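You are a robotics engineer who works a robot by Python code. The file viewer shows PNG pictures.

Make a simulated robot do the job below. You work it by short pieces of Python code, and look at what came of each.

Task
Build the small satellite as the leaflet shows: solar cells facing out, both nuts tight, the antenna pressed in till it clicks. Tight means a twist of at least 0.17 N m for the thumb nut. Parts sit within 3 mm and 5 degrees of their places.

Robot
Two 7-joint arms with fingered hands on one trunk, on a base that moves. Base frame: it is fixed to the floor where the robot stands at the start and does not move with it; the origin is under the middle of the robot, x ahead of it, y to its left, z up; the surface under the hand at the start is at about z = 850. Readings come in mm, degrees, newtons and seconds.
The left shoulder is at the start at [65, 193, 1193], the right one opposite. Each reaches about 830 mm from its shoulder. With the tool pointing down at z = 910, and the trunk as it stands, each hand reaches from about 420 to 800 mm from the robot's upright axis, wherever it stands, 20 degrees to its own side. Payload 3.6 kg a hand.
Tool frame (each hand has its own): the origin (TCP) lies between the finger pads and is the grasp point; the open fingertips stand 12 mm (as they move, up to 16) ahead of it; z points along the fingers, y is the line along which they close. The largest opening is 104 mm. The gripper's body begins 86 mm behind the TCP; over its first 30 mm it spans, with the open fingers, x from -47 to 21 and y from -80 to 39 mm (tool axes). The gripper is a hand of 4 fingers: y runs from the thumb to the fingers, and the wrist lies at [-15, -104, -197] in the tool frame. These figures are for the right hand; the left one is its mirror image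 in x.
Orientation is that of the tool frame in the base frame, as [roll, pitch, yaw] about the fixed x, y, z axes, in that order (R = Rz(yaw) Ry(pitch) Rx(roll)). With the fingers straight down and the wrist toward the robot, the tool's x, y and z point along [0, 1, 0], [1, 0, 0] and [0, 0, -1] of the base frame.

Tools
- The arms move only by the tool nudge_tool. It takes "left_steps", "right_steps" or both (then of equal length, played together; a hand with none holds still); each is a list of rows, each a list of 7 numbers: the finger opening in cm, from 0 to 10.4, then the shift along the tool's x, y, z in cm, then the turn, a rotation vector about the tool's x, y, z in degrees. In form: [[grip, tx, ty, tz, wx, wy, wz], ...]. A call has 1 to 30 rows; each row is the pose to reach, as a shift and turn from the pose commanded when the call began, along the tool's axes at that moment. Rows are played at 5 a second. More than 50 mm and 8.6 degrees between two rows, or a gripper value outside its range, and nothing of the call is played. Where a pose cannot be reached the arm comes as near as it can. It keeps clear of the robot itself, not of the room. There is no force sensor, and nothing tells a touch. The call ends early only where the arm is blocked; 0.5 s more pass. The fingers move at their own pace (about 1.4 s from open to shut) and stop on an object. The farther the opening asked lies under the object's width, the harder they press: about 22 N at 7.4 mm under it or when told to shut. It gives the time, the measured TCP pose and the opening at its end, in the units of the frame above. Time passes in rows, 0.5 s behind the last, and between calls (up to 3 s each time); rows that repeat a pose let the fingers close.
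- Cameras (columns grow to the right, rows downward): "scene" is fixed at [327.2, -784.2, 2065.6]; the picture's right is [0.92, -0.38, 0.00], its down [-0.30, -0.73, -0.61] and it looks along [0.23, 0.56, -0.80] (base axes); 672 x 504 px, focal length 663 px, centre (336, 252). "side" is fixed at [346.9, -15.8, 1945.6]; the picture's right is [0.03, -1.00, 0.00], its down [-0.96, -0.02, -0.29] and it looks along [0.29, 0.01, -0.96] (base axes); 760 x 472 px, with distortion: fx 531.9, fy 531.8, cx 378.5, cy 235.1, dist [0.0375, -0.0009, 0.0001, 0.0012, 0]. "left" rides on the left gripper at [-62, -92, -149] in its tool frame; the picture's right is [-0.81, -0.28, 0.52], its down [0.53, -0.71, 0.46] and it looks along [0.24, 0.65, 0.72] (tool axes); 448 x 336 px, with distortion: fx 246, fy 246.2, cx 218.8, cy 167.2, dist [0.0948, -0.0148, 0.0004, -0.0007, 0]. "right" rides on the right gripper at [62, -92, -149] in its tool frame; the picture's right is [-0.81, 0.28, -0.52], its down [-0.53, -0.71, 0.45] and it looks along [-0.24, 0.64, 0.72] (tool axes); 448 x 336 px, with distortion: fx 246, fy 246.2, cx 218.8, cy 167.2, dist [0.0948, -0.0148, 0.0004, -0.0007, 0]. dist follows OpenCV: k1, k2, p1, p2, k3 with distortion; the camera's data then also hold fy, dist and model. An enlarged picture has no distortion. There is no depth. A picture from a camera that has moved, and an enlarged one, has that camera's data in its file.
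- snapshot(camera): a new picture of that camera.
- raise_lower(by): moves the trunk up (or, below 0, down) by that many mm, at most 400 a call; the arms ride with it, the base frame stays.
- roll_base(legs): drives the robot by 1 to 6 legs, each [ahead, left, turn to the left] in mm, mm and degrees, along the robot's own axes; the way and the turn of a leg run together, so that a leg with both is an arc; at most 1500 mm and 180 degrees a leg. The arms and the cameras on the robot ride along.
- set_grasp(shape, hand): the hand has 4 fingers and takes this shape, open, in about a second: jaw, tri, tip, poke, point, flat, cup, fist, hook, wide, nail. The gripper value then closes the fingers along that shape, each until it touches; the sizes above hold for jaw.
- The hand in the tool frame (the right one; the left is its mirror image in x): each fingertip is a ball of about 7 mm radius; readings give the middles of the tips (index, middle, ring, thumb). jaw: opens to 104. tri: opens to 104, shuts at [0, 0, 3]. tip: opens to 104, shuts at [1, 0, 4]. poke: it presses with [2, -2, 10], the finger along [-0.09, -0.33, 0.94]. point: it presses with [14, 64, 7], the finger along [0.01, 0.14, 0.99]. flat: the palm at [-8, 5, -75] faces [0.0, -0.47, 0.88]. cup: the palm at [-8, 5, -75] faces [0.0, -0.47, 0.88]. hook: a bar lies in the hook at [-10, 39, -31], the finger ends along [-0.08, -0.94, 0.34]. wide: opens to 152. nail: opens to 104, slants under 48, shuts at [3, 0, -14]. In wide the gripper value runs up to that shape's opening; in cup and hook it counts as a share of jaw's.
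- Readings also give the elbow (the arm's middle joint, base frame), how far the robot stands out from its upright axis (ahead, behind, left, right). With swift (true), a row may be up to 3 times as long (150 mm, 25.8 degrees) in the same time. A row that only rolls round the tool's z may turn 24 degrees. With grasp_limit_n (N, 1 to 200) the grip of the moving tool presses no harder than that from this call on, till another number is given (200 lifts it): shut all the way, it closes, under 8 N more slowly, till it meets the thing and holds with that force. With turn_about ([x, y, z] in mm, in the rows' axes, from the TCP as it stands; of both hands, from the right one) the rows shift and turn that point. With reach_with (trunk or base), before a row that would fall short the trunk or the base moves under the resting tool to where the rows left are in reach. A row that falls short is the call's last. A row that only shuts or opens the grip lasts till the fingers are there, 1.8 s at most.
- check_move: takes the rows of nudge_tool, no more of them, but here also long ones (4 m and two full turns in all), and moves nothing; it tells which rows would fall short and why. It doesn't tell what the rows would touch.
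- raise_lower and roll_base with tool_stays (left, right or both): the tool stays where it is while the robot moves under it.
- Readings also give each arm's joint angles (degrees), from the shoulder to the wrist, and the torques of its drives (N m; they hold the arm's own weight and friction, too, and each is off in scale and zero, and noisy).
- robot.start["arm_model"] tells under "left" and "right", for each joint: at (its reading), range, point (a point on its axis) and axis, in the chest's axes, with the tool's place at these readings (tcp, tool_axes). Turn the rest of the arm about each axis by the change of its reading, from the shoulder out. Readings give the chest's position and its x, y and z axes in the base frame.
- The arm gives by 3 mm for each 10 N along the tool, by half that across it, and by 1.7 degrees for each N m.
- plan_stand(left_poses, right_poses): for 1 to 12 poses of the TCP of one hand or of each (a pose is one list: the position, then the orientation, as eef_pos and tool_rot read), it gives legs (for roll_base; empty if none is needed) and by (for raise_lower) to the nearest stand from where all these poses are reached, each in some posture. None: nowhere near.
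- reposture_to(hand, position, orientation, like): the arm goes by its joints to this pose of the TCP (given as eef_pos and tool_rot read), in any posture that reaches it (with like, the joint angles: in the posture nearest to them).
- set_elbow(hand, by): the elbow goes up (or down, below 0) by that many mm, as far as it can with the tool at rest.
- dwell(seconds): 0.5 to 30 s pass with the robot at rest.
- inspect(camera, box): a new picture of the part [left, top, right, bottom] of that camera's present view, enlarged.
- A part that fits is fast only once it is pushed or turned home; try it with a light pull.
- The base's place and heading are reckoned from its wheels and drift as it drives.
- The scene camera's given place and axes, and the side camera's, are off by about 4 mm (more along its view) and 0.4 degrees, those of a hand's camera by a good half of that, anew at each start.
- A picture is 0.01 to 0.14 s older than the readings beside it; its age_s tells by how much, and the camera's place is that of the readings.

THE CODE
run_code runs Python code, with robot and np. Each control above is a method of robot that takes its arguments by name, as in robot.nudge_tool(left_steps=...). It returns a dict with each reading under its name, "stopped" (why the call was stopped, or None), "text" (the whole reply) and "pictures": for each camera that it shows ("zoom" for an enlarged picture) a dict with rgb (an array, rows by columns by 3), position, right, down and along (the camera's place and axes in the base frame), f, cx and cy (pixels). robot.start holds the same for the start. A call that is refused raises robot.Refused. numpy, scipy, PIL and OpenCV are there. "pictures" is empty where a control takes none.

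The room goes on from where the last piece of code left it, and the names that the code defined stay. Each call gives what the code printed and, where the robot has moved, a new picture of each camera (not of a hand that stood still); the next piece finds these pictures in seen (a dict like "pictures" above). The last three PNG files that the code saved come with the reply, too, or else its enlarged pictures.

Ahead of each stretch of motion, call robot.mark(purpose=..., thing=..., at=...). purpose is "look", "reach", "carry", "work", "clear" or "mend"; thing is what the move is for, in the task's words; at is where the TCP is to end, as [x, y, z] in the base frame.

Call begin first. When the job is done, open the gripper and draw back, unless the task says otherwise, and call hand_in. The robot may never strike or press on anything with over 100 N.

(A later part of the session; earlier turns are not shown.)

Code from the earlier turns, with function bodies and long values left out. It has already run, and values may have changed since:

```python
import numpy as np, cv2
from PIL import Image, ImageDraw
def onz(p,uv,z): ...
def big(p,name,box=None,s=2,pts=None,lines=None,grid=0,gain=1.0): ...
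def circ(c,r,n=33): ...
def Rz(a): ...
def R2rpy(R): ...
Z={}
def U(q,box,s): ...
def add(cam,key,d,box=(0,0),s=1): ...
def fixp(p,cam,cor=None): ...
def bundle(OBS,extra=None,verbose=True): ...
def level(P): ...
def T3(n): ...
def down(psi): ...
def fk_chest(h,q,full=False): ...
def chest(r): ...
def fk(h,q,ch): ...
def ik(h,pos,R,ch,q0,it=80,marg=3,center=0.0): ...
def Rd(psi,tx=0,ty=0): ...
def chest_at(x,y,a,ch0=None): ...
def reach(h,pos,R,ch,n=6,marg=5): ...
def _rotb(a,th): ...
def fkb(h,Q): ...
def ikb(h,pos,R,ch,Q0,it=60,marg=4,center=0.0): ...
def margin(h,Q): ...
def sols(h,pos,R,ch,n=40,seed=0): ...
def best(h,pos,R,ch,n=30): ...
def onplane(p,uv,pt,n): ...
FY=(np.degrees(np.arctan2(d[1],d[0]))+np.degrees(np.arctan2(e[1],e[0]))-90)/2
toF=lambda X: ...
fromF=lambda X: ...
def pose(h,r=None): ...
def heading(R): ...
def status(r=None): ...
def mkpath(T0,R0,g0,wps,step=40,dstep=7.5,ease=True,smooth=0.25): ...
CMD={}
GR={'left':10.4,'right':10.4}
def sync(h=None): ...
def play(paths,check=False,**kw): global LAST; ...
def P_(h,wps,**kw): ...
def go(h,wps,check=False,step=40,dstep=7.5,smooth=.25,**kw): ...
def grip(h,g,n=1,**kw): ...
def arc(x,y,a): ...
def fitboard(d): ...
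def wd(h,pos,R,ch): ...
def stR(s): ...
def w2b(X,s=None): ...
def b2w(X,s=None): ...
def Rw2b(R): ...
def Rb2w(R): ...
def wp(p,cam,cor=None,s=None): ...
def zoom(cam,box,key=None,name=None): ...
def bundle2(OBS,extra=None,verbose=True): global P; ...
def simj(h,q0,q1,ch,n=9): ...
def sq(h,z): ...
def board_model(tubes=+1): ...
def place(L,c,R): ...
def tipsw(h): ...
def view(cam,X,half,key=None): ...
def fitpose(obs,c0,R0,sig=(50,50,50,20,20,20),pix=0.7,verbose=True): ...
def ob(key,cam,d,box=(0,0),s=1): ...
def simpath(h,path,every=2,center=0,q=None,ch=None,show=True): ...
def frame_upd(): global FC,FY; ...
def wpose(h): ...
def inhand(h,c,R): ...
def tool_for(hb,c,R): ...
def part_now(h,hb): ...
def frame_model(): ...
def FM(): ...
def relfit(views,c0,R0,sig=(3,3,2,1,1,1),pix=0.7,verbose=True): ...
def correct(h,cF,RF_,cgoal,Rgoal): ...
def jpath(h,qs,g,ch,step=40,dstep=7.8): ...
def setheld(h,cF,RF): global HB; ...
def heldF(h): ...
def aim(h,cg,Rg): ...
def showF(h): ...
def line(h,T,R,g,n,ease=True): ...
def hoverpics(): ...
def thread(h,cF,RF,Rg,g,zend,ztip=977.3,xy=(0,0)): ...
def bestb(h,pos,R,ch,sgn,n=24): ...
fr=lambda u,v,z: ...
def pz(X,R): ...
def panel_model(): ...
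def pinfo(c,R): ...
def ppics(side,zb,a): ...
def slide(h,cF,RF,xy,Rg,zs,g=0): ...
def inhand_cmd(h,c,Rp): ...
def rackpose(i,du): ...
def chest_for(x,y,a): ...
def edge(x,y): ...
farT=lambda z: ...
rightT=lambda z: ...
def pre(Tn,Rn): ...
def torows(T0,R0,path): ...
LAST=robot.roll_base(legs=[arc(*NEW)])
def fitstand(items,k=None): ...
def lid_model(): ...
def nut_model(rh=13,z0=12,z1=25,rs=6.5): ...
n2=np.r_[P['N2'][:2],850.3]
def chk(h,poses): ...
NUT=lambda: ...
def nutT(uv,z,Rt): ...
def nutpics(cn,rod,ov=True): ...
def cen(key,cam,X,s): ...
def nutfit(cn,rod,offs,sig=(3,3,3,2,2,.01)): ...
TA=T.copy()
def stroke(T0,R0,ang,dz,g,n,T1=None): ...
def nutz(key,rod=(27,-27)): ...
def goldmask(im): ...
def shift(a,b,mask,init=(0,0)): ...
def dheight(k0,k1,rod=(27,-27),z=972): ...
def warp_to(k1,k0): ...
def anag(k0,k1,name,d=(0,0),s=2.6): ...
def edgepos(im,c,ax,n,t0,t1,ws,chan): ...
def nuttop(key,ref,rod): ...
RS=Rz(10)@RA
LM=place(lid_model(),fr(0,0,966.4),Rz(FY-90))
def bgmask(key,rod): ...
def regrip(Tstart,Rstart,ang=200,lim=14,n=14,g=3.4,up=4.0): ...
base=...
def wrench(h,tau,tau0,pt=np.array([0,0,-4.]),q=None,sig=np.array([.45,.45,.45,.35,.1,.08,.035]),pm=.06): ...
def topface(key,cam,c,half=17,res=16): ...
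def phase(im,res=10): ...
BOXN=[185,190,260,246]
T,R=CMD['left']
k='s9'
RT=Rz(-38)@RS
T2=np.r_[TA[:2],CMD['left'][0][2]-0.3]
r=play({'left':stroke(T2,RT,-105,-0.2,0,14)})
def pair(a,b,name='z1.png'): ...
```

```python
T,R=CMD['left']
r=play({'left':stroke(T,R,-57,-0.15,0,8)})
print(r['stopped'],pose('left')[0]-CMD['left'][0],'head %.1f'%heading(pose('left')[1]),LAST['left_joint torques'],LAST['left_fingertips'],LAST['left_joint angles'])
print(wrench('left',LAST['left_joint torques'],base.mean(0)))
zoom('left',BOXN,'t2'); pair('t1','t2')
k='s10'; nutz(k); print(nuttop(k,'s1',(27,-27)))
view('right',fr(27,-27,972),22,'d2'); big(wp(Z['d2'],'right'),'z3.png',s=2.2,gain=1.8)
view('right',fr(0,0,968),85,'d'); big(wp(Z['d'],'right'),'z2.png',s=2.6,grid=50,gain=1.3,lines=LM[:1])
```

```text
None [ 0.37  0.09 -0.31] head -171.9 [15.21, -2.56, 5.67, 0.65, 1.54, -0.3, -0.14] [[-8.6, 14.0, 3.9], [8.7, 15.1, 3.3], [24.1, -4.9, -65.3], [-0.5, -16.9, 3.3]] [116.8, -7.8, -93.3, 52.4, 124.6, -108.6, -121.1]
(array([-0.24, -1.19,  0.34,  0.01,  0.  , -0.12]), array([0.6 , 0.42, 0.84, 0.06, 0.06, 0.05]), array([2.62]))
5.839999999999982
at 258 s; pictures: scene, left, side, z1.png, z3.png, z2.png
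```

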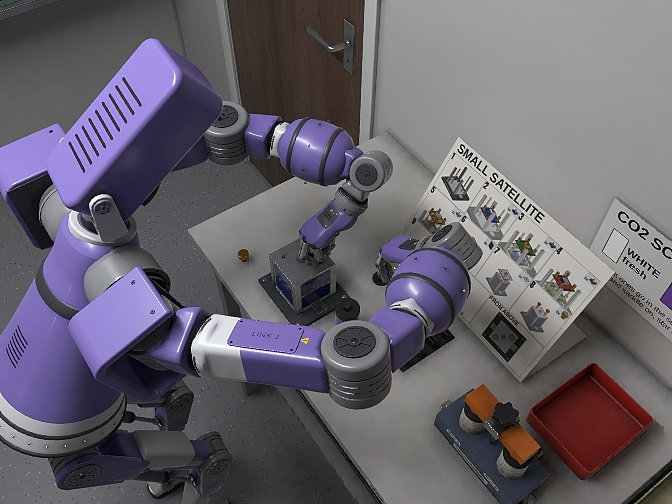

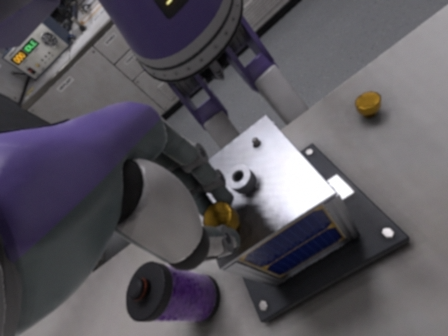

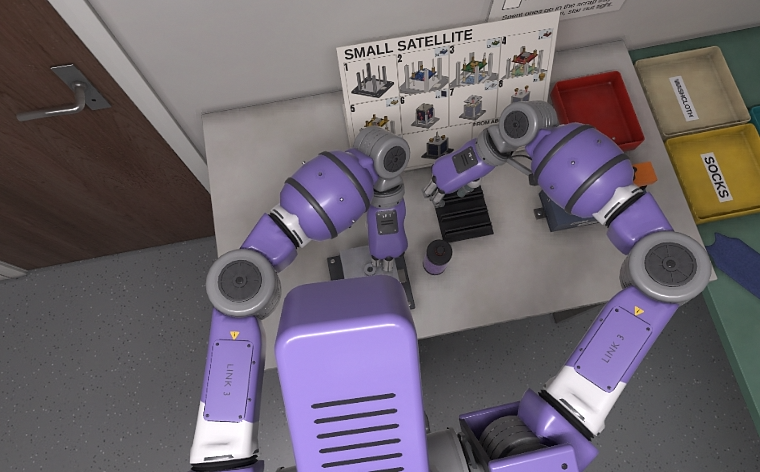

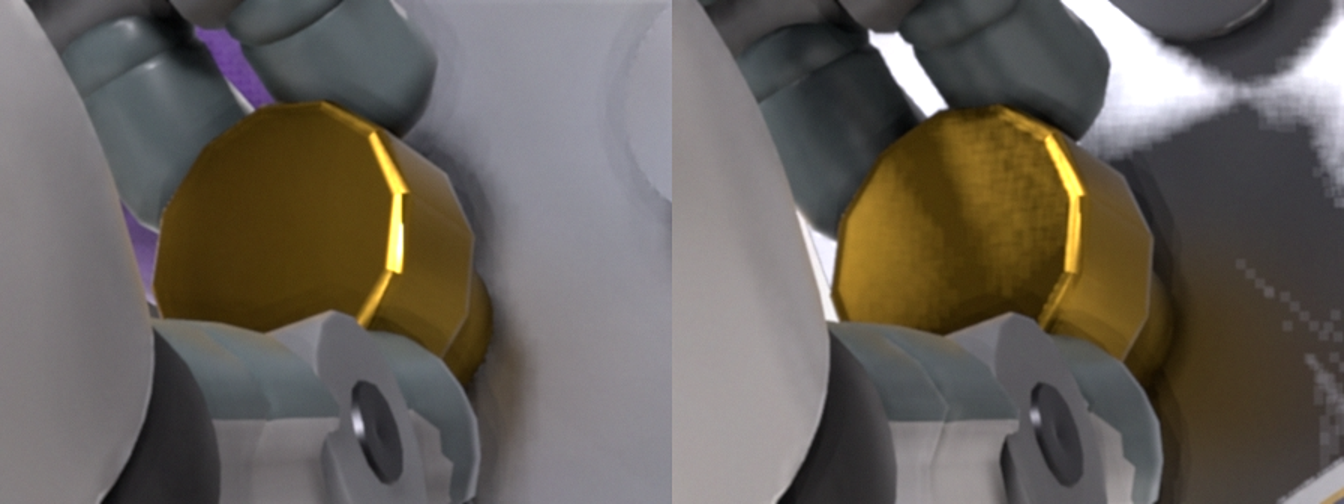

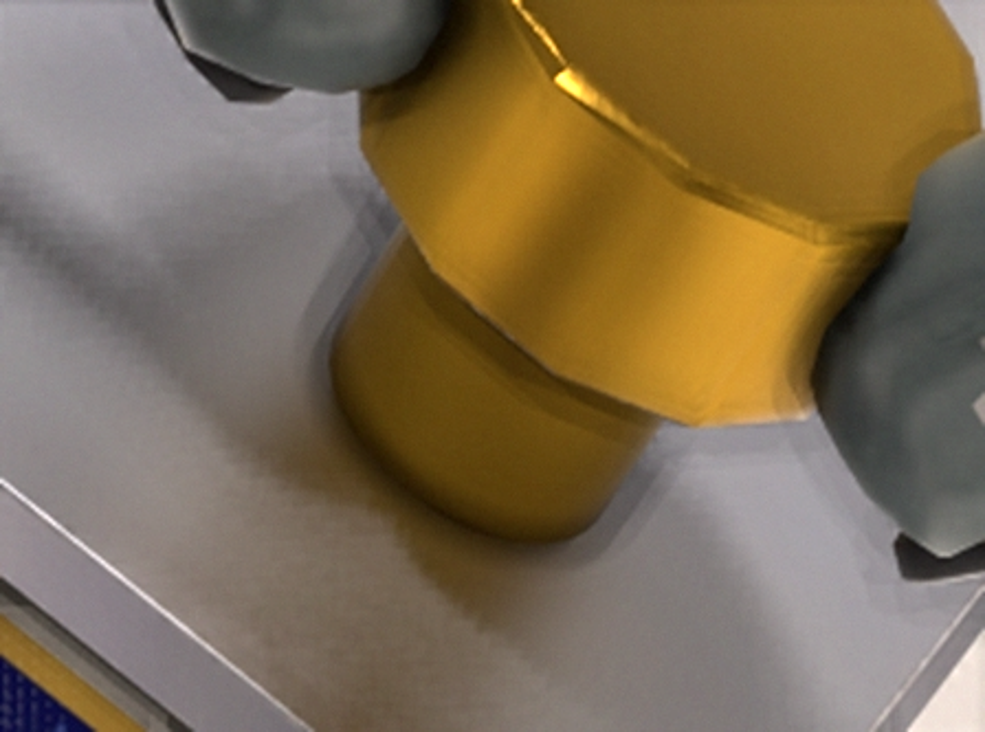

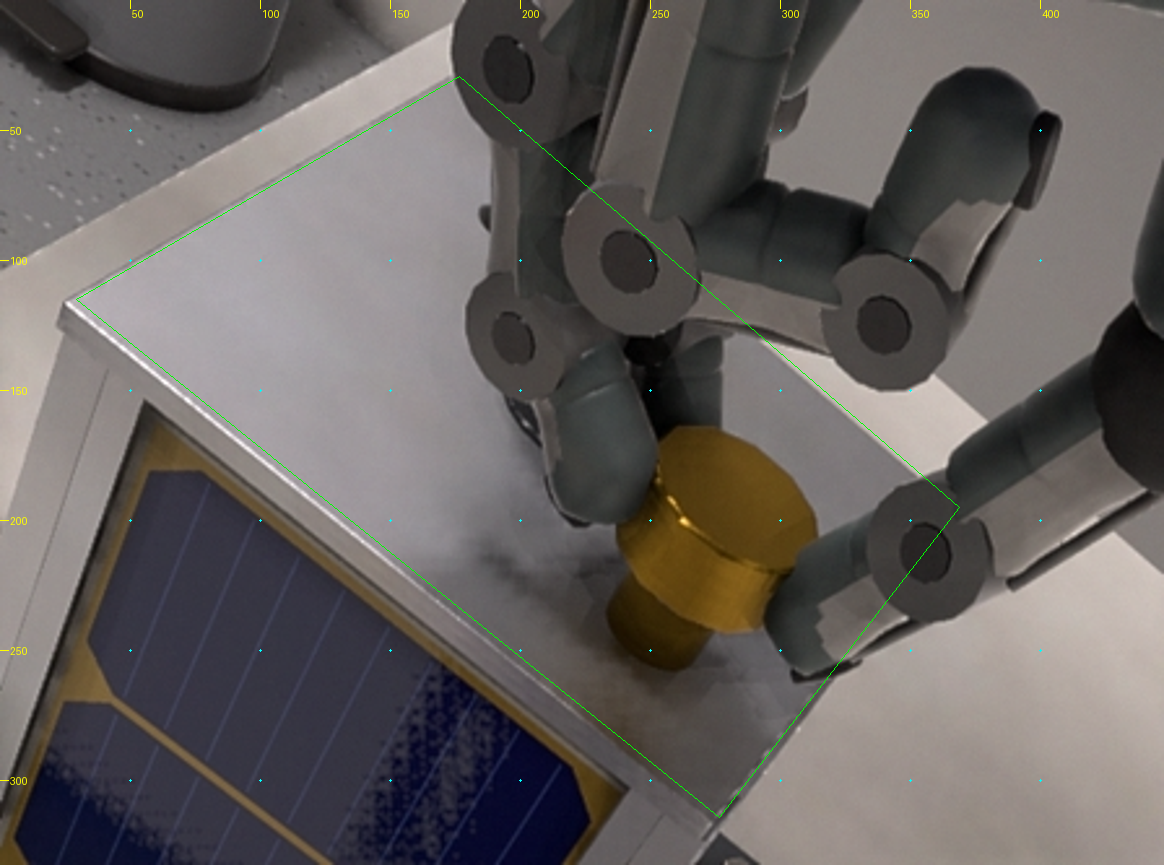

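```python
RT=Rz(-68)@RS   # heading -40
T2=np.r_[TA[:2],CMD['left'][0][2]]
regrip(T2,RT,ang=132,n=10,lim=200); print(LAST['left_joint torques'],LAST['left_fingertips'],pose('left')[0]-CMD['left'][0])
zoom('left',BOXN,'t0')
r=play({'left':stroke(T2,RT,-75,0,0,11)})
print(r['stopped'],pose('left')[0]-CMD['left'][0],'head %.1f'%heading(pose('left')[1]),LAST['left_joint torques'],LAST['left_fingertips'],LAST['left_joint angles'])
zoom('left',BOXN,'t1'); pair('t0','t1')
b115=np.array([[15.43,-1.25,7.15,0.09,0.95,-0.06,0.05],[16.07,-1.96,7.73,0.6,1.35,0.41,0.04]]).mean(0)
print(wrench('left',LAST['left_joint torques'],b115))
```

```text
[13.36, 1.78, 6.0, -2.29, -0.27, 0.27, 0.0] [[-8.9, 14.0, 3.8], [9.3, 15.7, 3.1], [24.9, -7.0, -60.6], [0.6, -16.8, 1.6]] [-1.23 -1.11 -0.21]
None [-0.73 -1.21  0.19] head -114.7 [15.08, -2.01, 7.54, 0.22, 1.15, 0.41, -0.06] [[-7.4, 13.7, 2.9], [10.1, 12.8, 3.0], [25.6, -4.0, -66.1], [-2.0, -17.2, 2.3]] [120.3, 13.6, -96.3, 81.7, 129.1, -69.1, -69.0]
(array([ 0.6 , -1.35, -1.1 , -0.01,  0.01, -0.08]), array([0.45, 0.51, 0.78, 0.06, 0.06, 0.05]), array([1.17]))
at 266 s; pictures: scene, left, side, z1.png
```

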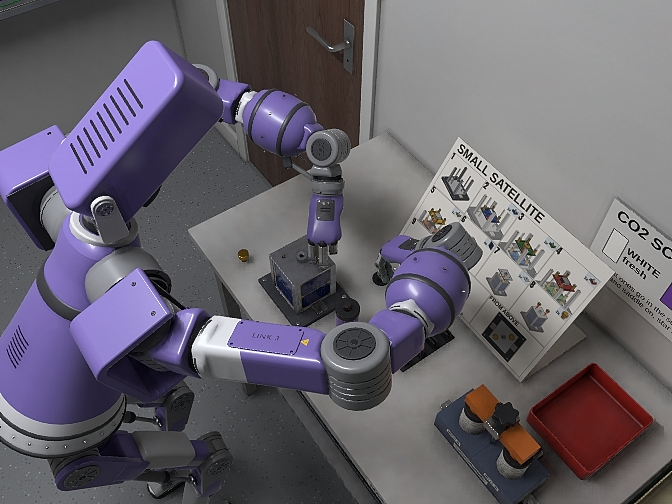

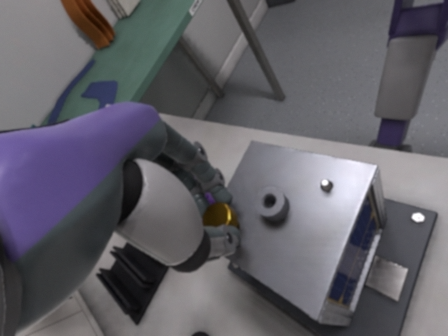

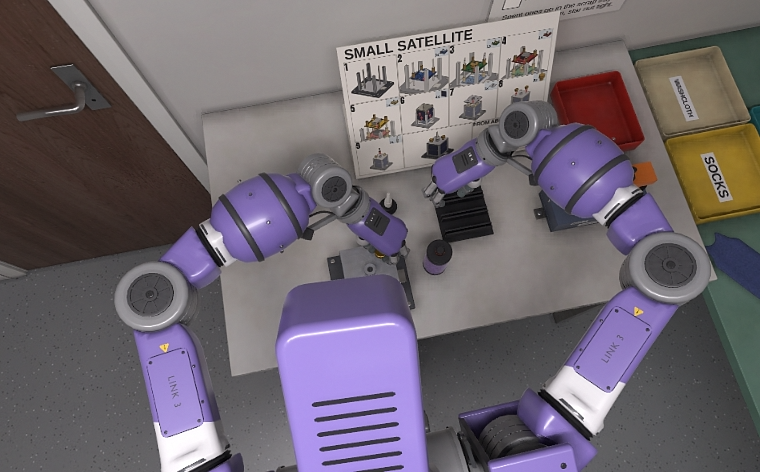

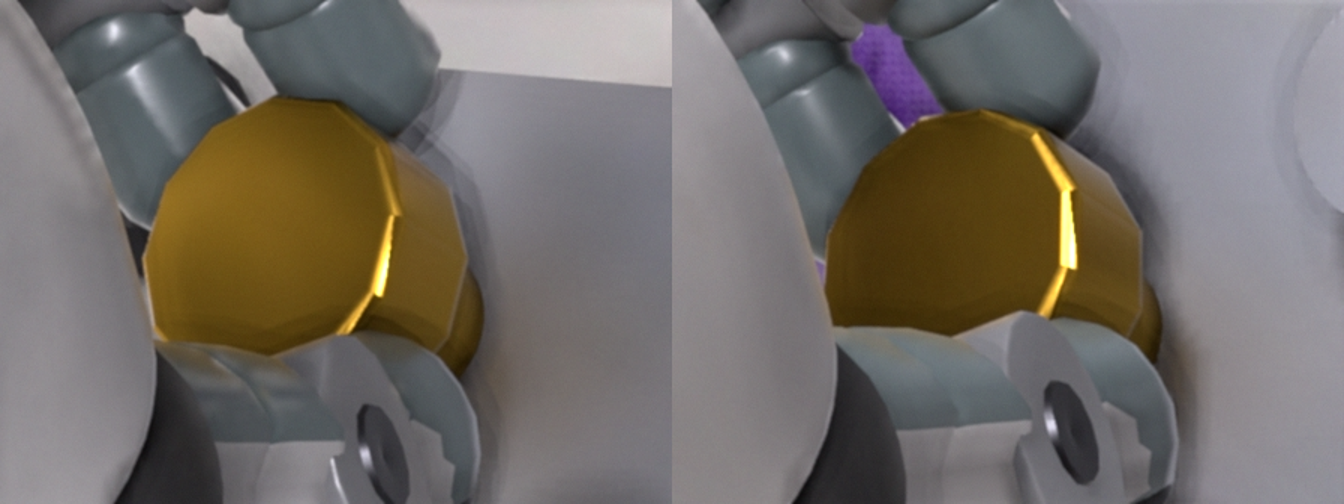

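```python
r=robot.check_move(left_steps=[[0,0,0,0,0,0,1]]); print(r.keys()); print(r['text'][:600])
zoom('left',BOXN,'t1b'); pair('t1','t1b')
```

```text
dict_keys(['stopped', 'text', 'every row is in reach', 'left fingertips at the last pose, as now bent (base frame)', 'pictures'])
every row is in reach
left fingertips at the last pose, as now bent (base frame): [[589.0, -22.0, 990.0], [606.0, -29.0, 990.0], [627.0, -20.0, 1059.0], [608.0, 3.0, 991.0]]
at 266 s; pictures: scene, side, z1.png
```

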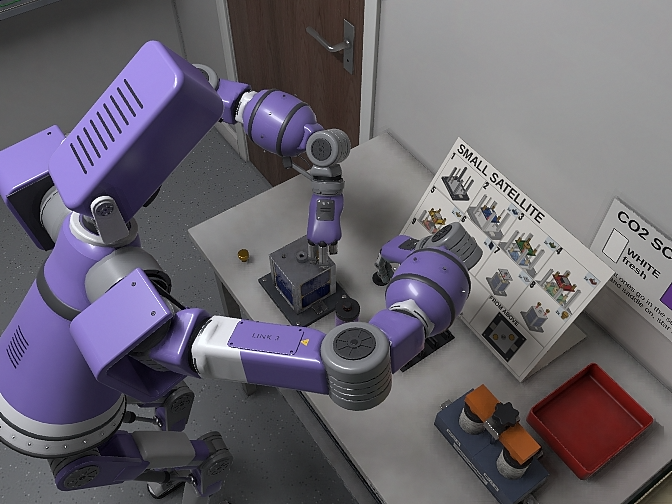

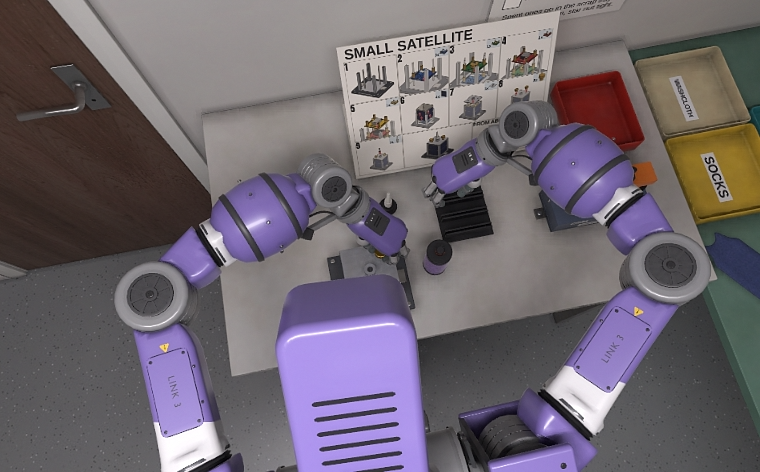

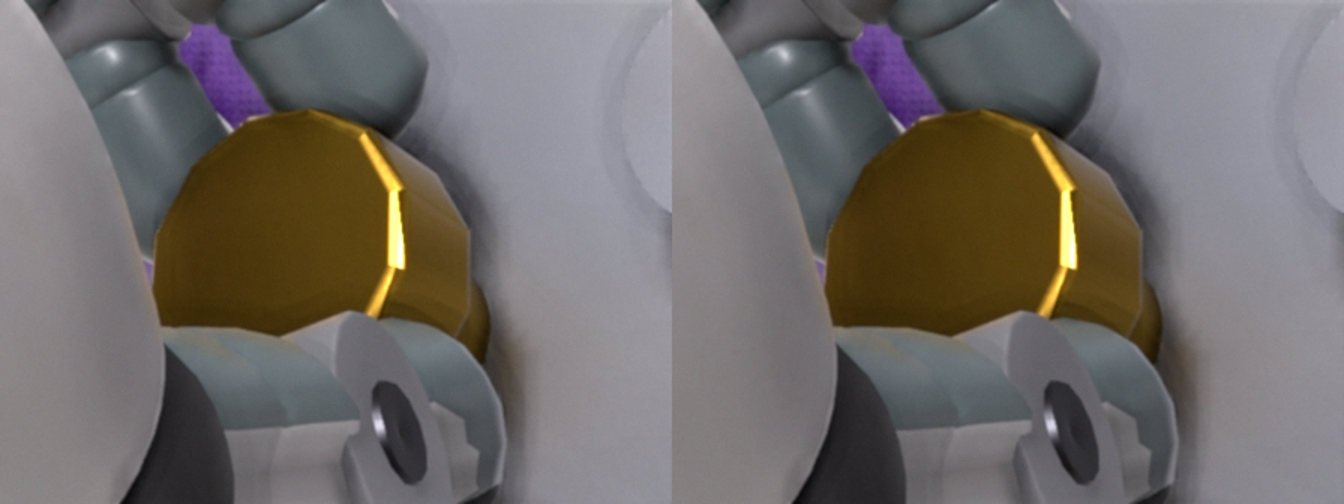

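```python
T,R=CMD['left']
r=play({'left':stroke(T,R,-20,0,0,4)})
print(r['stopped'],pose('left')[0]-CMD['left'][0],'head %.1f'%heading(pose('left')[1]),LAST['left_joint torques'],LAST['left_fingertips'],LAST['left_joint angles'])
zoom('left',BOXN,'t2'); pair('t1','t2')
b160=np.array([[15.77,-1.27,5.65,0.56,1.05,-0.76,0.1],[15.68,-1.15,5.11,0.94,0.89,-0.16,0.03],[15.0,-2.06,6.0,1.14,1.51,-0.37,0.0]]).mean(0)
print(wrench('left',LAST['left_joint torques'],b115*.57+b160*.43))
```

```text
None [ 0.17 -1.01 -1.21] head -134.3 [16.01, -2.29, 6.8, 0.85, 1.36, -0.33, -0.13] [[-7.4, 13.7, 2.9], [8.9, 13.6, 3.1], [25.6, -4.0, -66.1], [-2.7, -17.7, 2.3]] [117.7, 6.5, -94.2, 70.4, 130.4, -84.0, -87.8]
(array([-0.64, -0.17,  1.02,  0.01,  0.  , -0.26]), array([0.49, 0.46, 0.77, 0.06, 0.06, 0.05]), array([0.92]))
at 267 s; pictures: scene, left, side, z1.png
```

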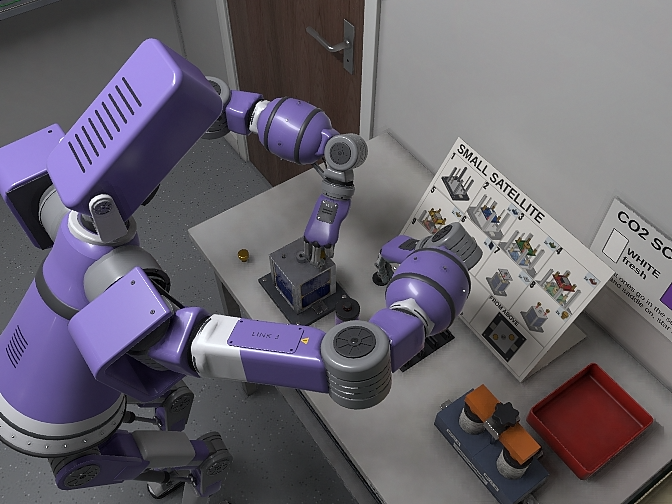

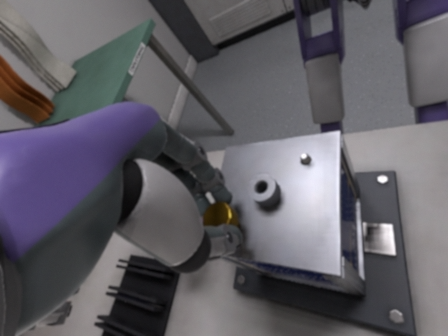

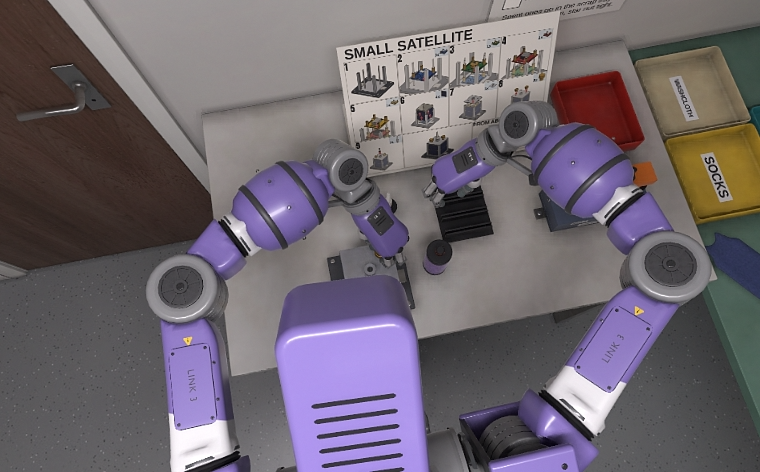

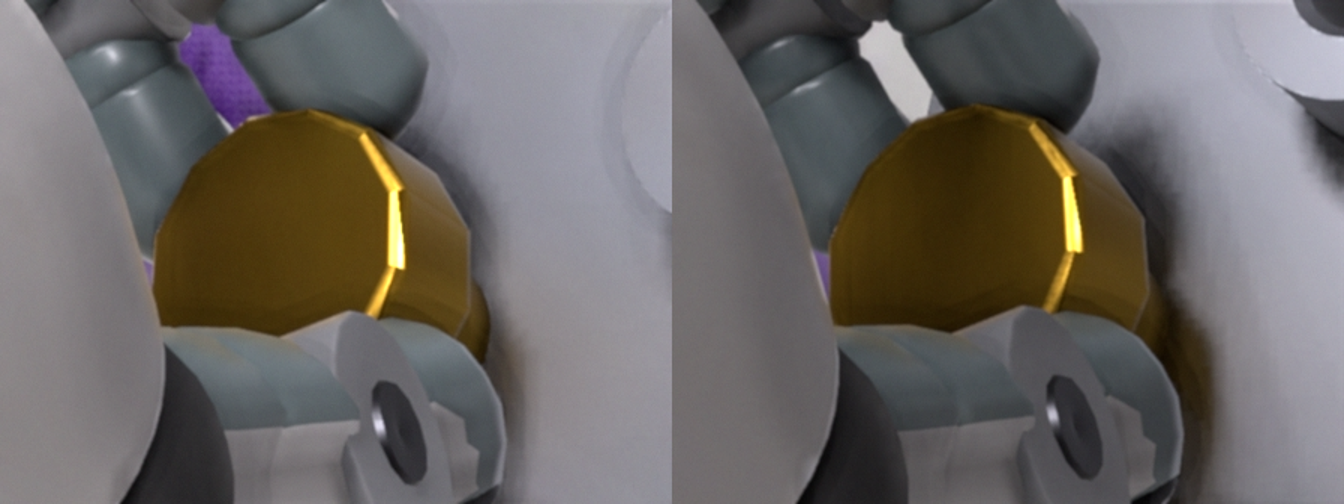

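```python
T,R=CMD['left']
r=play({'left':stroke(T,R,-25,0,0,5)})
print(r['stopped'],pose('left')[0]-CMD['left'][0],'head %.1f'%heading(pose('left')[1]),LAST['left_joint torques'],LAST['left_fingertips'],LAST['left_joint angles'])
zoom('left',BOXN,'t3'); pair('t2','t3')
print(wrench('left',LAST['left_joint torques'],b160))
k='s11'; nutz(k); print(nuttop(k,'s1',(27,-27)))
```

```text
None [-0.03  2.69 -0.61] head -159.6 [16.27, -2.59, 7.21, 0.74, 1.18, 0.66, -0.46] [[-8.9, 11.8, 3.8], [9.6, 15.0, 4.5], [25.6, -4.0, -66.1], [-4.8, -15.2, 1.9]] [117.7, -3.1, -94.6, 58.0, 128.5, -100.8, -110.1]
(array([ 4.37, -4.25,  0.87, -0.01,  0.  , -0.33]), array([0.56, 0.42, 0.81, 0.06, 0.06, 0.05]), array([0.96]))
5.699999999999985
at 268 s; pictures: scene, left, side, z1.png
```

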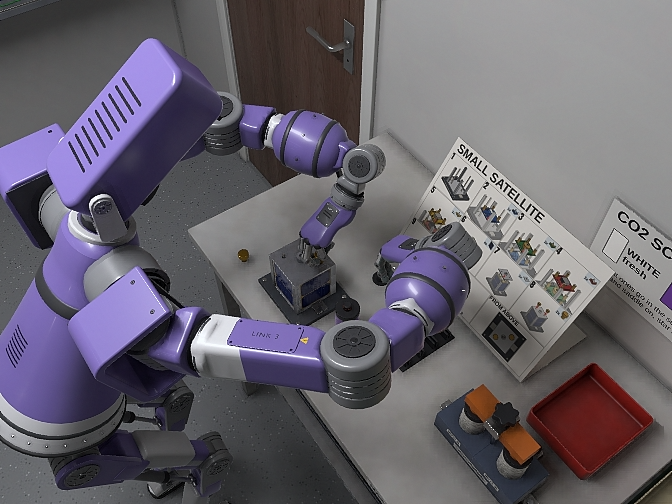

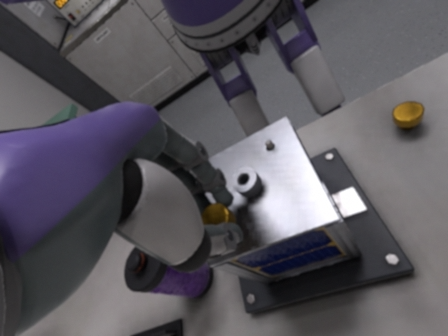

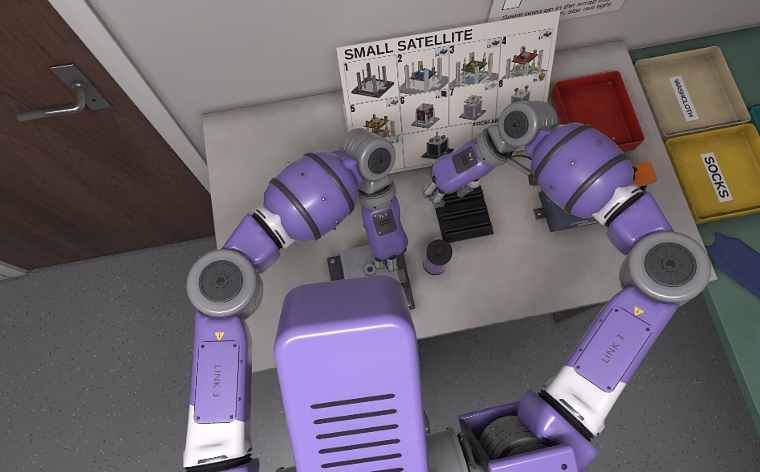

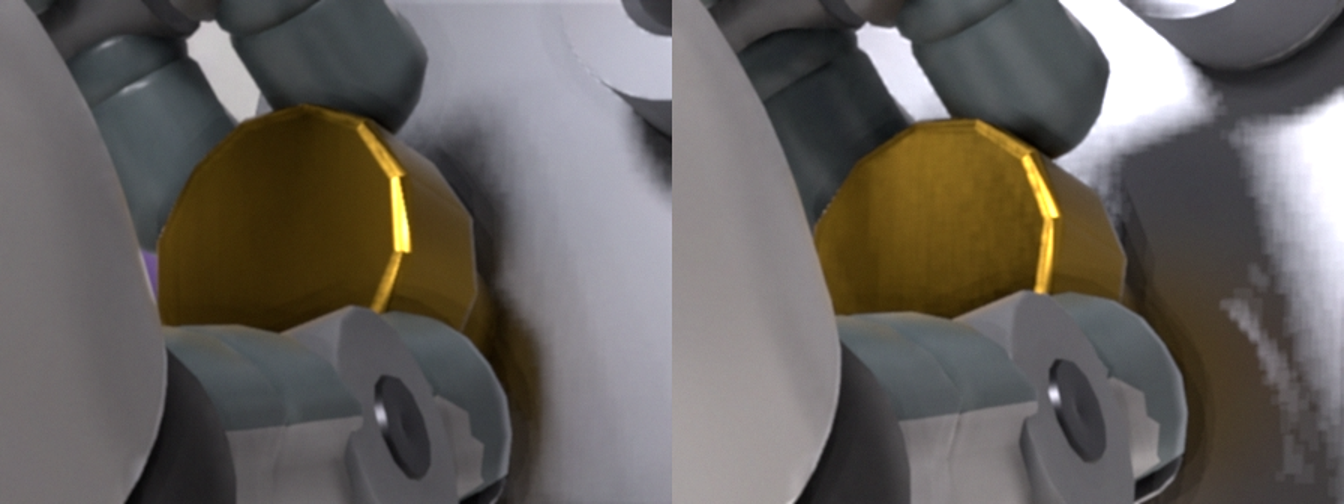

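```python
view('scene',n2+[0,0,12],35,'n2s'); big(wp(Z['n2s'],'scene'),'z3.png',s=1.2,gain=1.3,lines=place(NUT(),n2,np.eye(3)))
T,R=CMD['left']
Rn=Rw2b(Rd(-85)); hov=w2b(n2+[0,0,48])-Rn[:,1]*0.5
wps=[(T+[0,0,22],R,3.6,16),(np.array([545,65,1018.]),Rd(-120),3.8),(hov+[5,-5,85],Rd(-95),3.8),(hov+[0,0,30],Rn,3.8),(hov,Rn,3.8,22)]
g0=GR['left']; GR['left']=3.4; pth=P_('left',wps); GR['left']=g0
r=play({'left':pth},check=True)
if 'every row is in reach' in r['text']:
    robot.mark(purpose="clear", thing="thumb nut", at=list(map(float,T+[0,0,22])))
    grip('left',3.4)
    robot.mark(purpose="reach", thing="thumb nut", at=list(map(float,hov-[0,0,24])))
    play({'left':pth}); status()
    tw=tipsw('left'); print((tw-n2)@Rd(-85))
    view('left',n2+[0,0,25],50,'c'); big(wp(Z['c'],'left'),'z1.png',s=2.2,grid=50,lines=place(NUT(),n2,np.eye(3)),pts=tw,gain=1.2)
    view('scene',n2+[0,0,30],50,'b'); big(wp(Z['b'],'scene'),'z2.png',s=1.4,grid=50,lines=place(NUT(),n2,np.eye(3)),pts=tw,gain=1.3)
    view('right',fr(0,0,975),85,'d'); big(wp(Z['d'],'right'),'z3.png',s=2.6,grid=50,gain=1.2,lines=place(NUT(),fr(27,-27,969.4),np.eye(3))+[circ(fr(-27,27,977.3),1.8)])
```

```text
14 rows: every row is in reach
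left fingertips at the last pose, as now bent (base frame): [[468.0, 130.0, 894.0], [486.0, 128.0, 893.0], [500.0, 149.0, 963.0], [470.0, 157.0, 895.0]]
t 273.1 stopped None base [157.5, -31.6, 14.1] chest [204.6, -19.5, 1206.2]
left [476.  141.6 897. ] head -84.8 zaxis [  0.13  -0.29 -57.3 ] w 37.1 q [113.8, 57.4, -109.1, 124.7, 102.7, -43.1, -43.5]
right [ 711.3 -142.4 1006.1] head 107.9 zaxis [  0.1    0.03 -57.3 ] w 28.7 q [133.3, 55.1, -115.9, 82.3, -41.5, 70.2, 100.2]
[[  -9.45   27.19  -43.43]
 [   8.75   26.75  -43.86]
 [  24.56   -6.66 -101.94]
 [  -1.07  -25.93  -43.8 ]]
at 273 s; pictures: scene, left, side, z1.png, z2.png, z3.png
```

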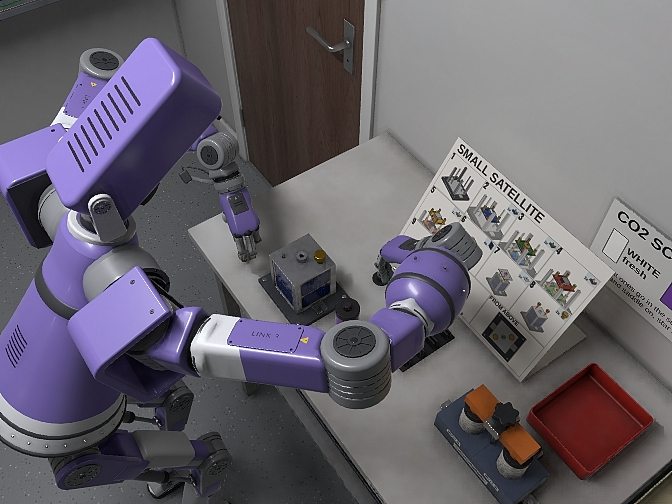

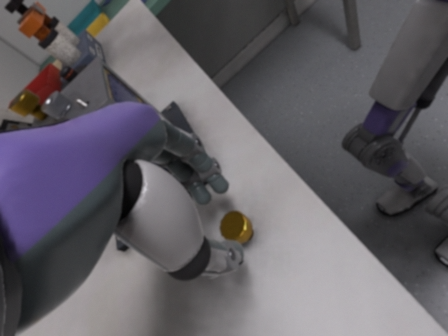

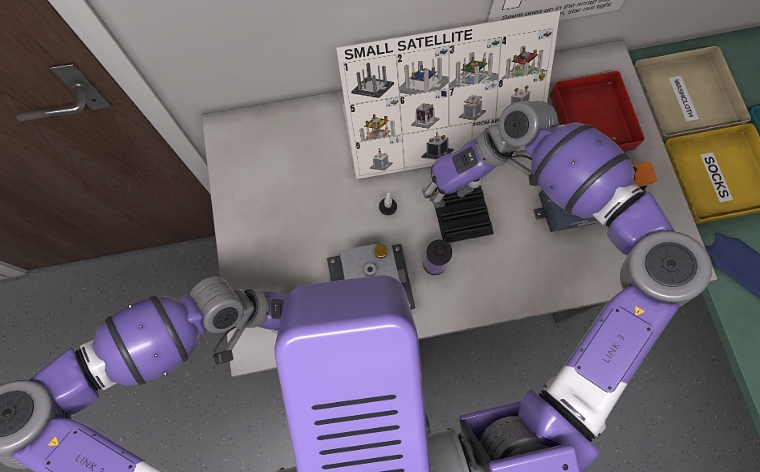

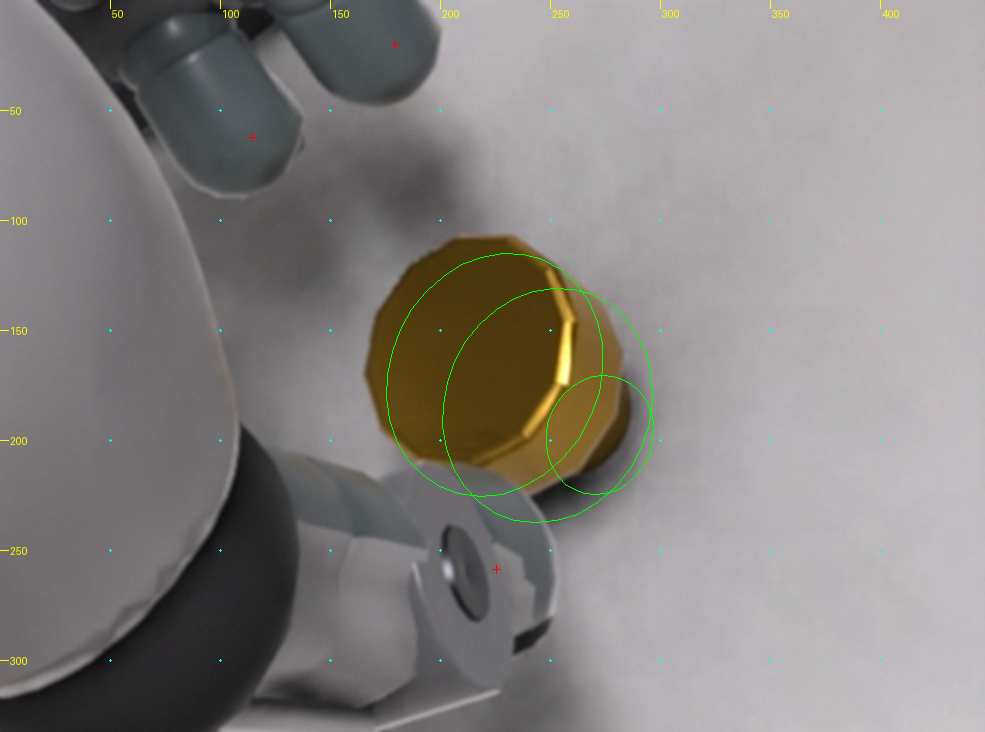

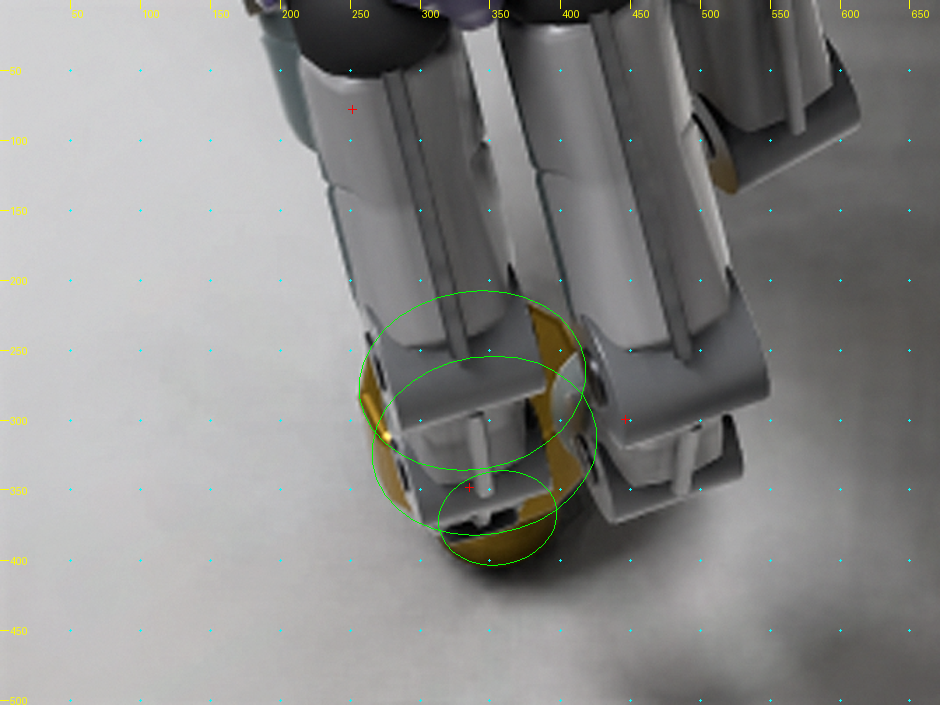

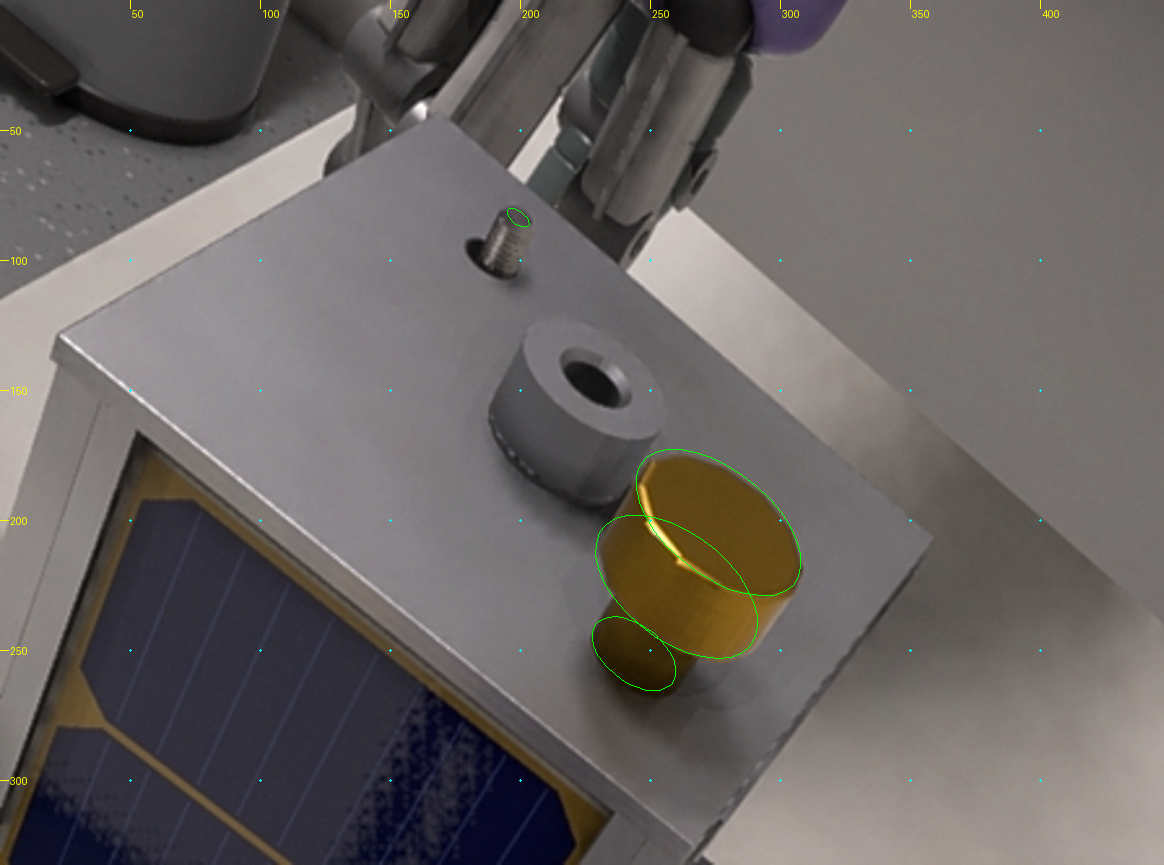

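```python
X=onz(wp(Z['c'],'left'),U((469,350),(0,0),2.2),875.3); Tw,Rw=wpose('left'); rel=(X-Tw)@Rw; print(rel)
T,R=CMD['left']
Tg=T+R[:,0]*0.8+R[:,1]*0.6-[0,0,23.3]
go('left',[(Tg+[0,0,8],R,3.6,12),(Tg,R,3.4,7)])
grip('left',0,grasp_limit_n=12); status(); print(LAST['left_fingertips'],CMD['left'][0])
zoom('left',BOXN,'t0'); pair('t0','t1','z1.png')
view('scene',n2+[0,0,20],45,'b'); big(wp(Z['b'],'scene'),'z2.png',s=1.4,grid=50,lines=place(NUT(),n2,np.eye(3)),gain=1.3)
T,R=CMD['left']
RSB=Rw2b(Rd(40))
Tf=nutT((-27,27),982.0,RSB)+Rz(FY)@[-0.9,-0.6,0.8]
wps=[(T+[0,0,25],R,0,14),(np.array([490,128,1000.]),Rd(-55),0),(np.array([520,75,1022.]),Rd(-5),0),(Tf+[-1,3,12],Rd(34),0,30),(Tf,RSB,0,12)]
pth=P_('left',wps,dstep=8); simpath('left',pth,every=3); r=play({'left':pth},check=True)
```

```text
[ 1.85  2.39 22.14]
t 275.8 stopped None base [157.5, -31.6, 14.1] chest [204.7, -19.4, 1206.2]
left [476.9 142.3 873.8] head -84.8 zaxis [  0.23  -0.28 -57.3 ] w 18.4 q [110.5, 56.3, -110.0, 122.7, 100.5, -40.9, -44.7]
right [ 711.4 -142.4 1006. ] head 107.9 zaxis [  0.1    0.03 -57.3 ] w 28.7 q [133.2, 55.1, -115.9, 82.3, -41.5, 70.3, 100.2]
[[-9.7, 15.9, 4.5], [8.2, 14.7, 3.2], [24.7, -6.3, -61.5], [-1.4, -17.1, 3.0]] [477.15 142.46 874.57]
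0 [477. 142. 882.] h-85 q [ 112.   56. -109.  123.  101.  -42.  -44.] err 0.0 elbow [ 306.  456. 1174.]
3 [483. 136. 945.] h-71 q [ 121.   60. -108.  131.   95.  -43.  -19.] err 0.0 elbow [ 291.  463. 1205.]
6 [ 494.  120. 1003.] h-48 q [ 130.   58. -105.  140.   77.  -48.   26.] err 0.0 elbow [ 296.  459. 1237.]
9 [ 509.   95. 1014.] h-24 q [ 130.   47. -102.  143.   62.  -63.   67.] err 1.1 elbow [ 347.  429. 1252.]
12 [ 522.   70. 1021.] h-1 q [131.  31. -99. 141.  61. -83.  99.] err 0.0 elbow [ 407.  371. 1269.]
15 [ 533.   44. 1020.] h23 q [131.  16. -98. 132.  68. -99. 124.] err 0.0 elbow [ 451.  300. 1273.]
18 [ 539.   29. 1007.] h40 q [ 128.    7.  -98.  123.   73. -106.  139.] err 0.0 elbow [ 471.  256. 1262.]
19 rows: every row is in reach
left fingertips at the last pose, as now bent (base frame): [[556.0, 32.0, 1003.0], [545.0, 44.0, 1003.0], [517.0, 43.0, 1067.0], [526.0, 17.0, 1004.0]]
at 276 s; pictures: scene, left, side, z1.png, z2.png
```

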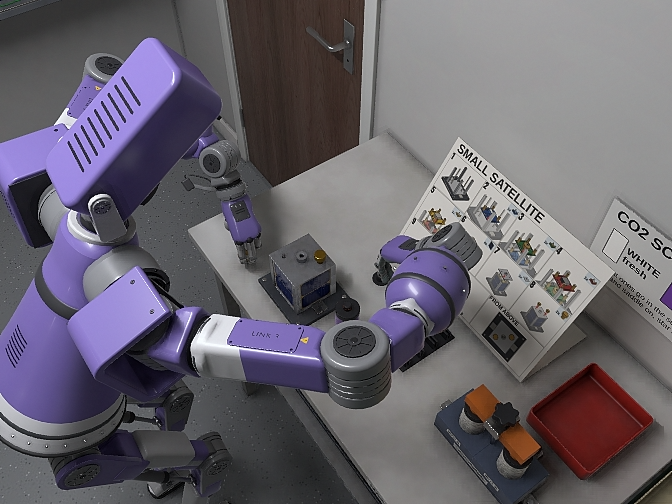

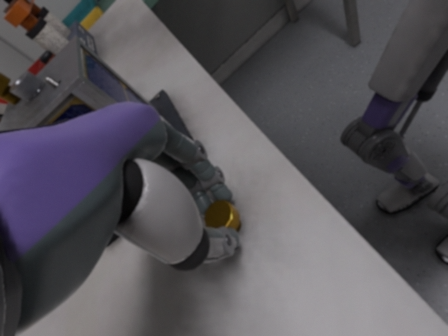

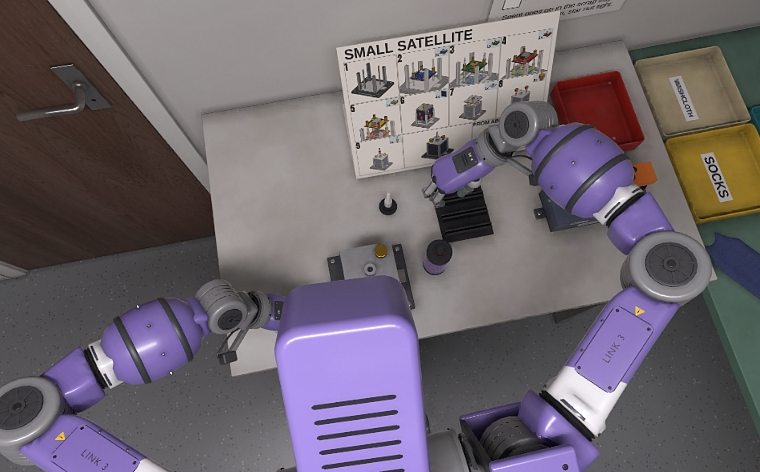

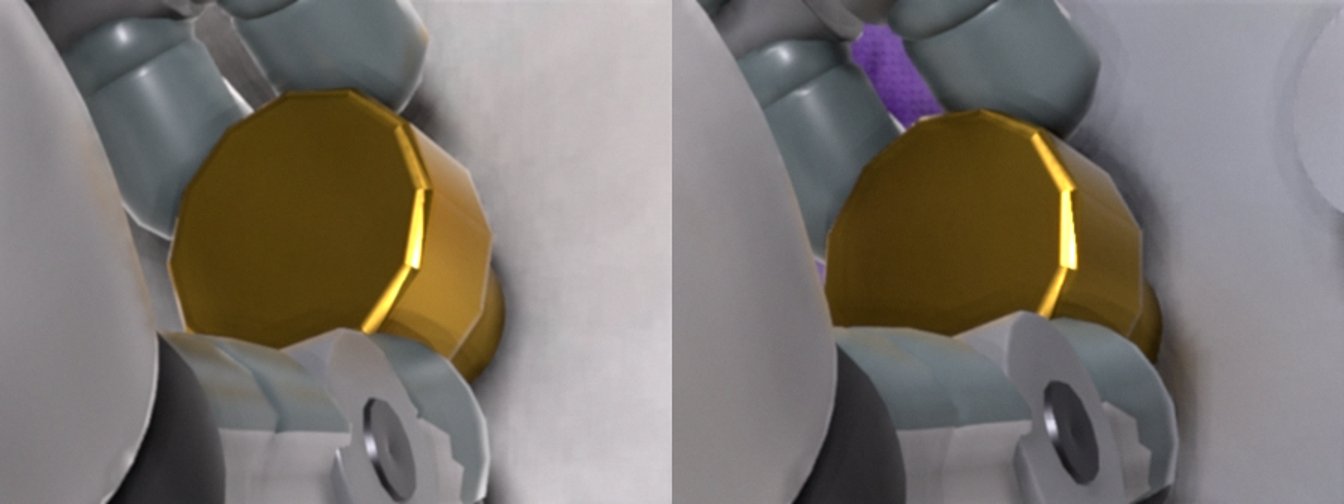

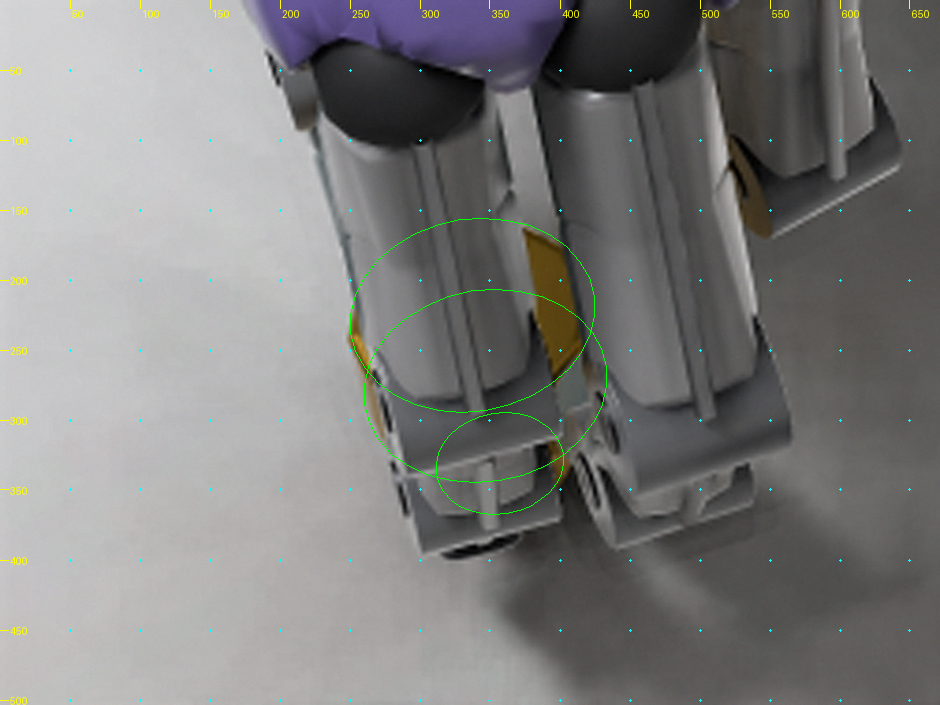

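```python
wps=[(T+[0,0,25],R,0,14),(np.array([500,125,1000.]),Rd(-58),0),(np.array([532,70,1022.]),Rd(-8),0),(Tf+[0,3,12],Rd(34),0,30),(Tf,RSB,0,12)]
pth=P_('left',wps,dstep=8); r=play({'left':pth},check=True)
if 'every row is in reach' in r['text']:
    robot.mark(purpose="carry", thing="thumb nut", at=list(map(float,Tf-[0,0,8])))
    play({'left':pth}); status(); print(LAST['left_fingertips'])
    cn=fr(-27,27,982.0); nutpics(cn,(-27,27))
```

```text
19 rows: every row is in reach
left fingertips at the last pose, as now bent (base frame): [[556.0, 32.0, 1003.0], [545.0, 44.0, 1003.0], [517.0, 43.0, 1067.0], [526.0, 17.0, 1004.0]]
t 280.1 stopped None base [157.5, -31.5, 14.2] chest [203.8, -19.6, 1204.6]
left [ 539.8   28.3 1006.8] head 39.8 zaxis [  0.2   -0.09 -57.3 ] w 17.4 q [133.1, 6.3, -101.6, 123.2, 76.0, -101.7, 140.8]
right [ 711.4 -142.3 1006. ] head 107.9 zaxis [  0.1    0.03 -57.3 ] w 28.7 q [133.9, 55.0, -116.6, 82.3, -41.1, 70.1, 100.1]
[[-9.1, 14.2, 3.5], [8.9, 15.2, 3.6], [24.4, -4.2, -65.7], [0.3, -16.3, 3.1]]
at 280 s; pictures: scene, left, side, z1.png, z2.png, z3.png
```

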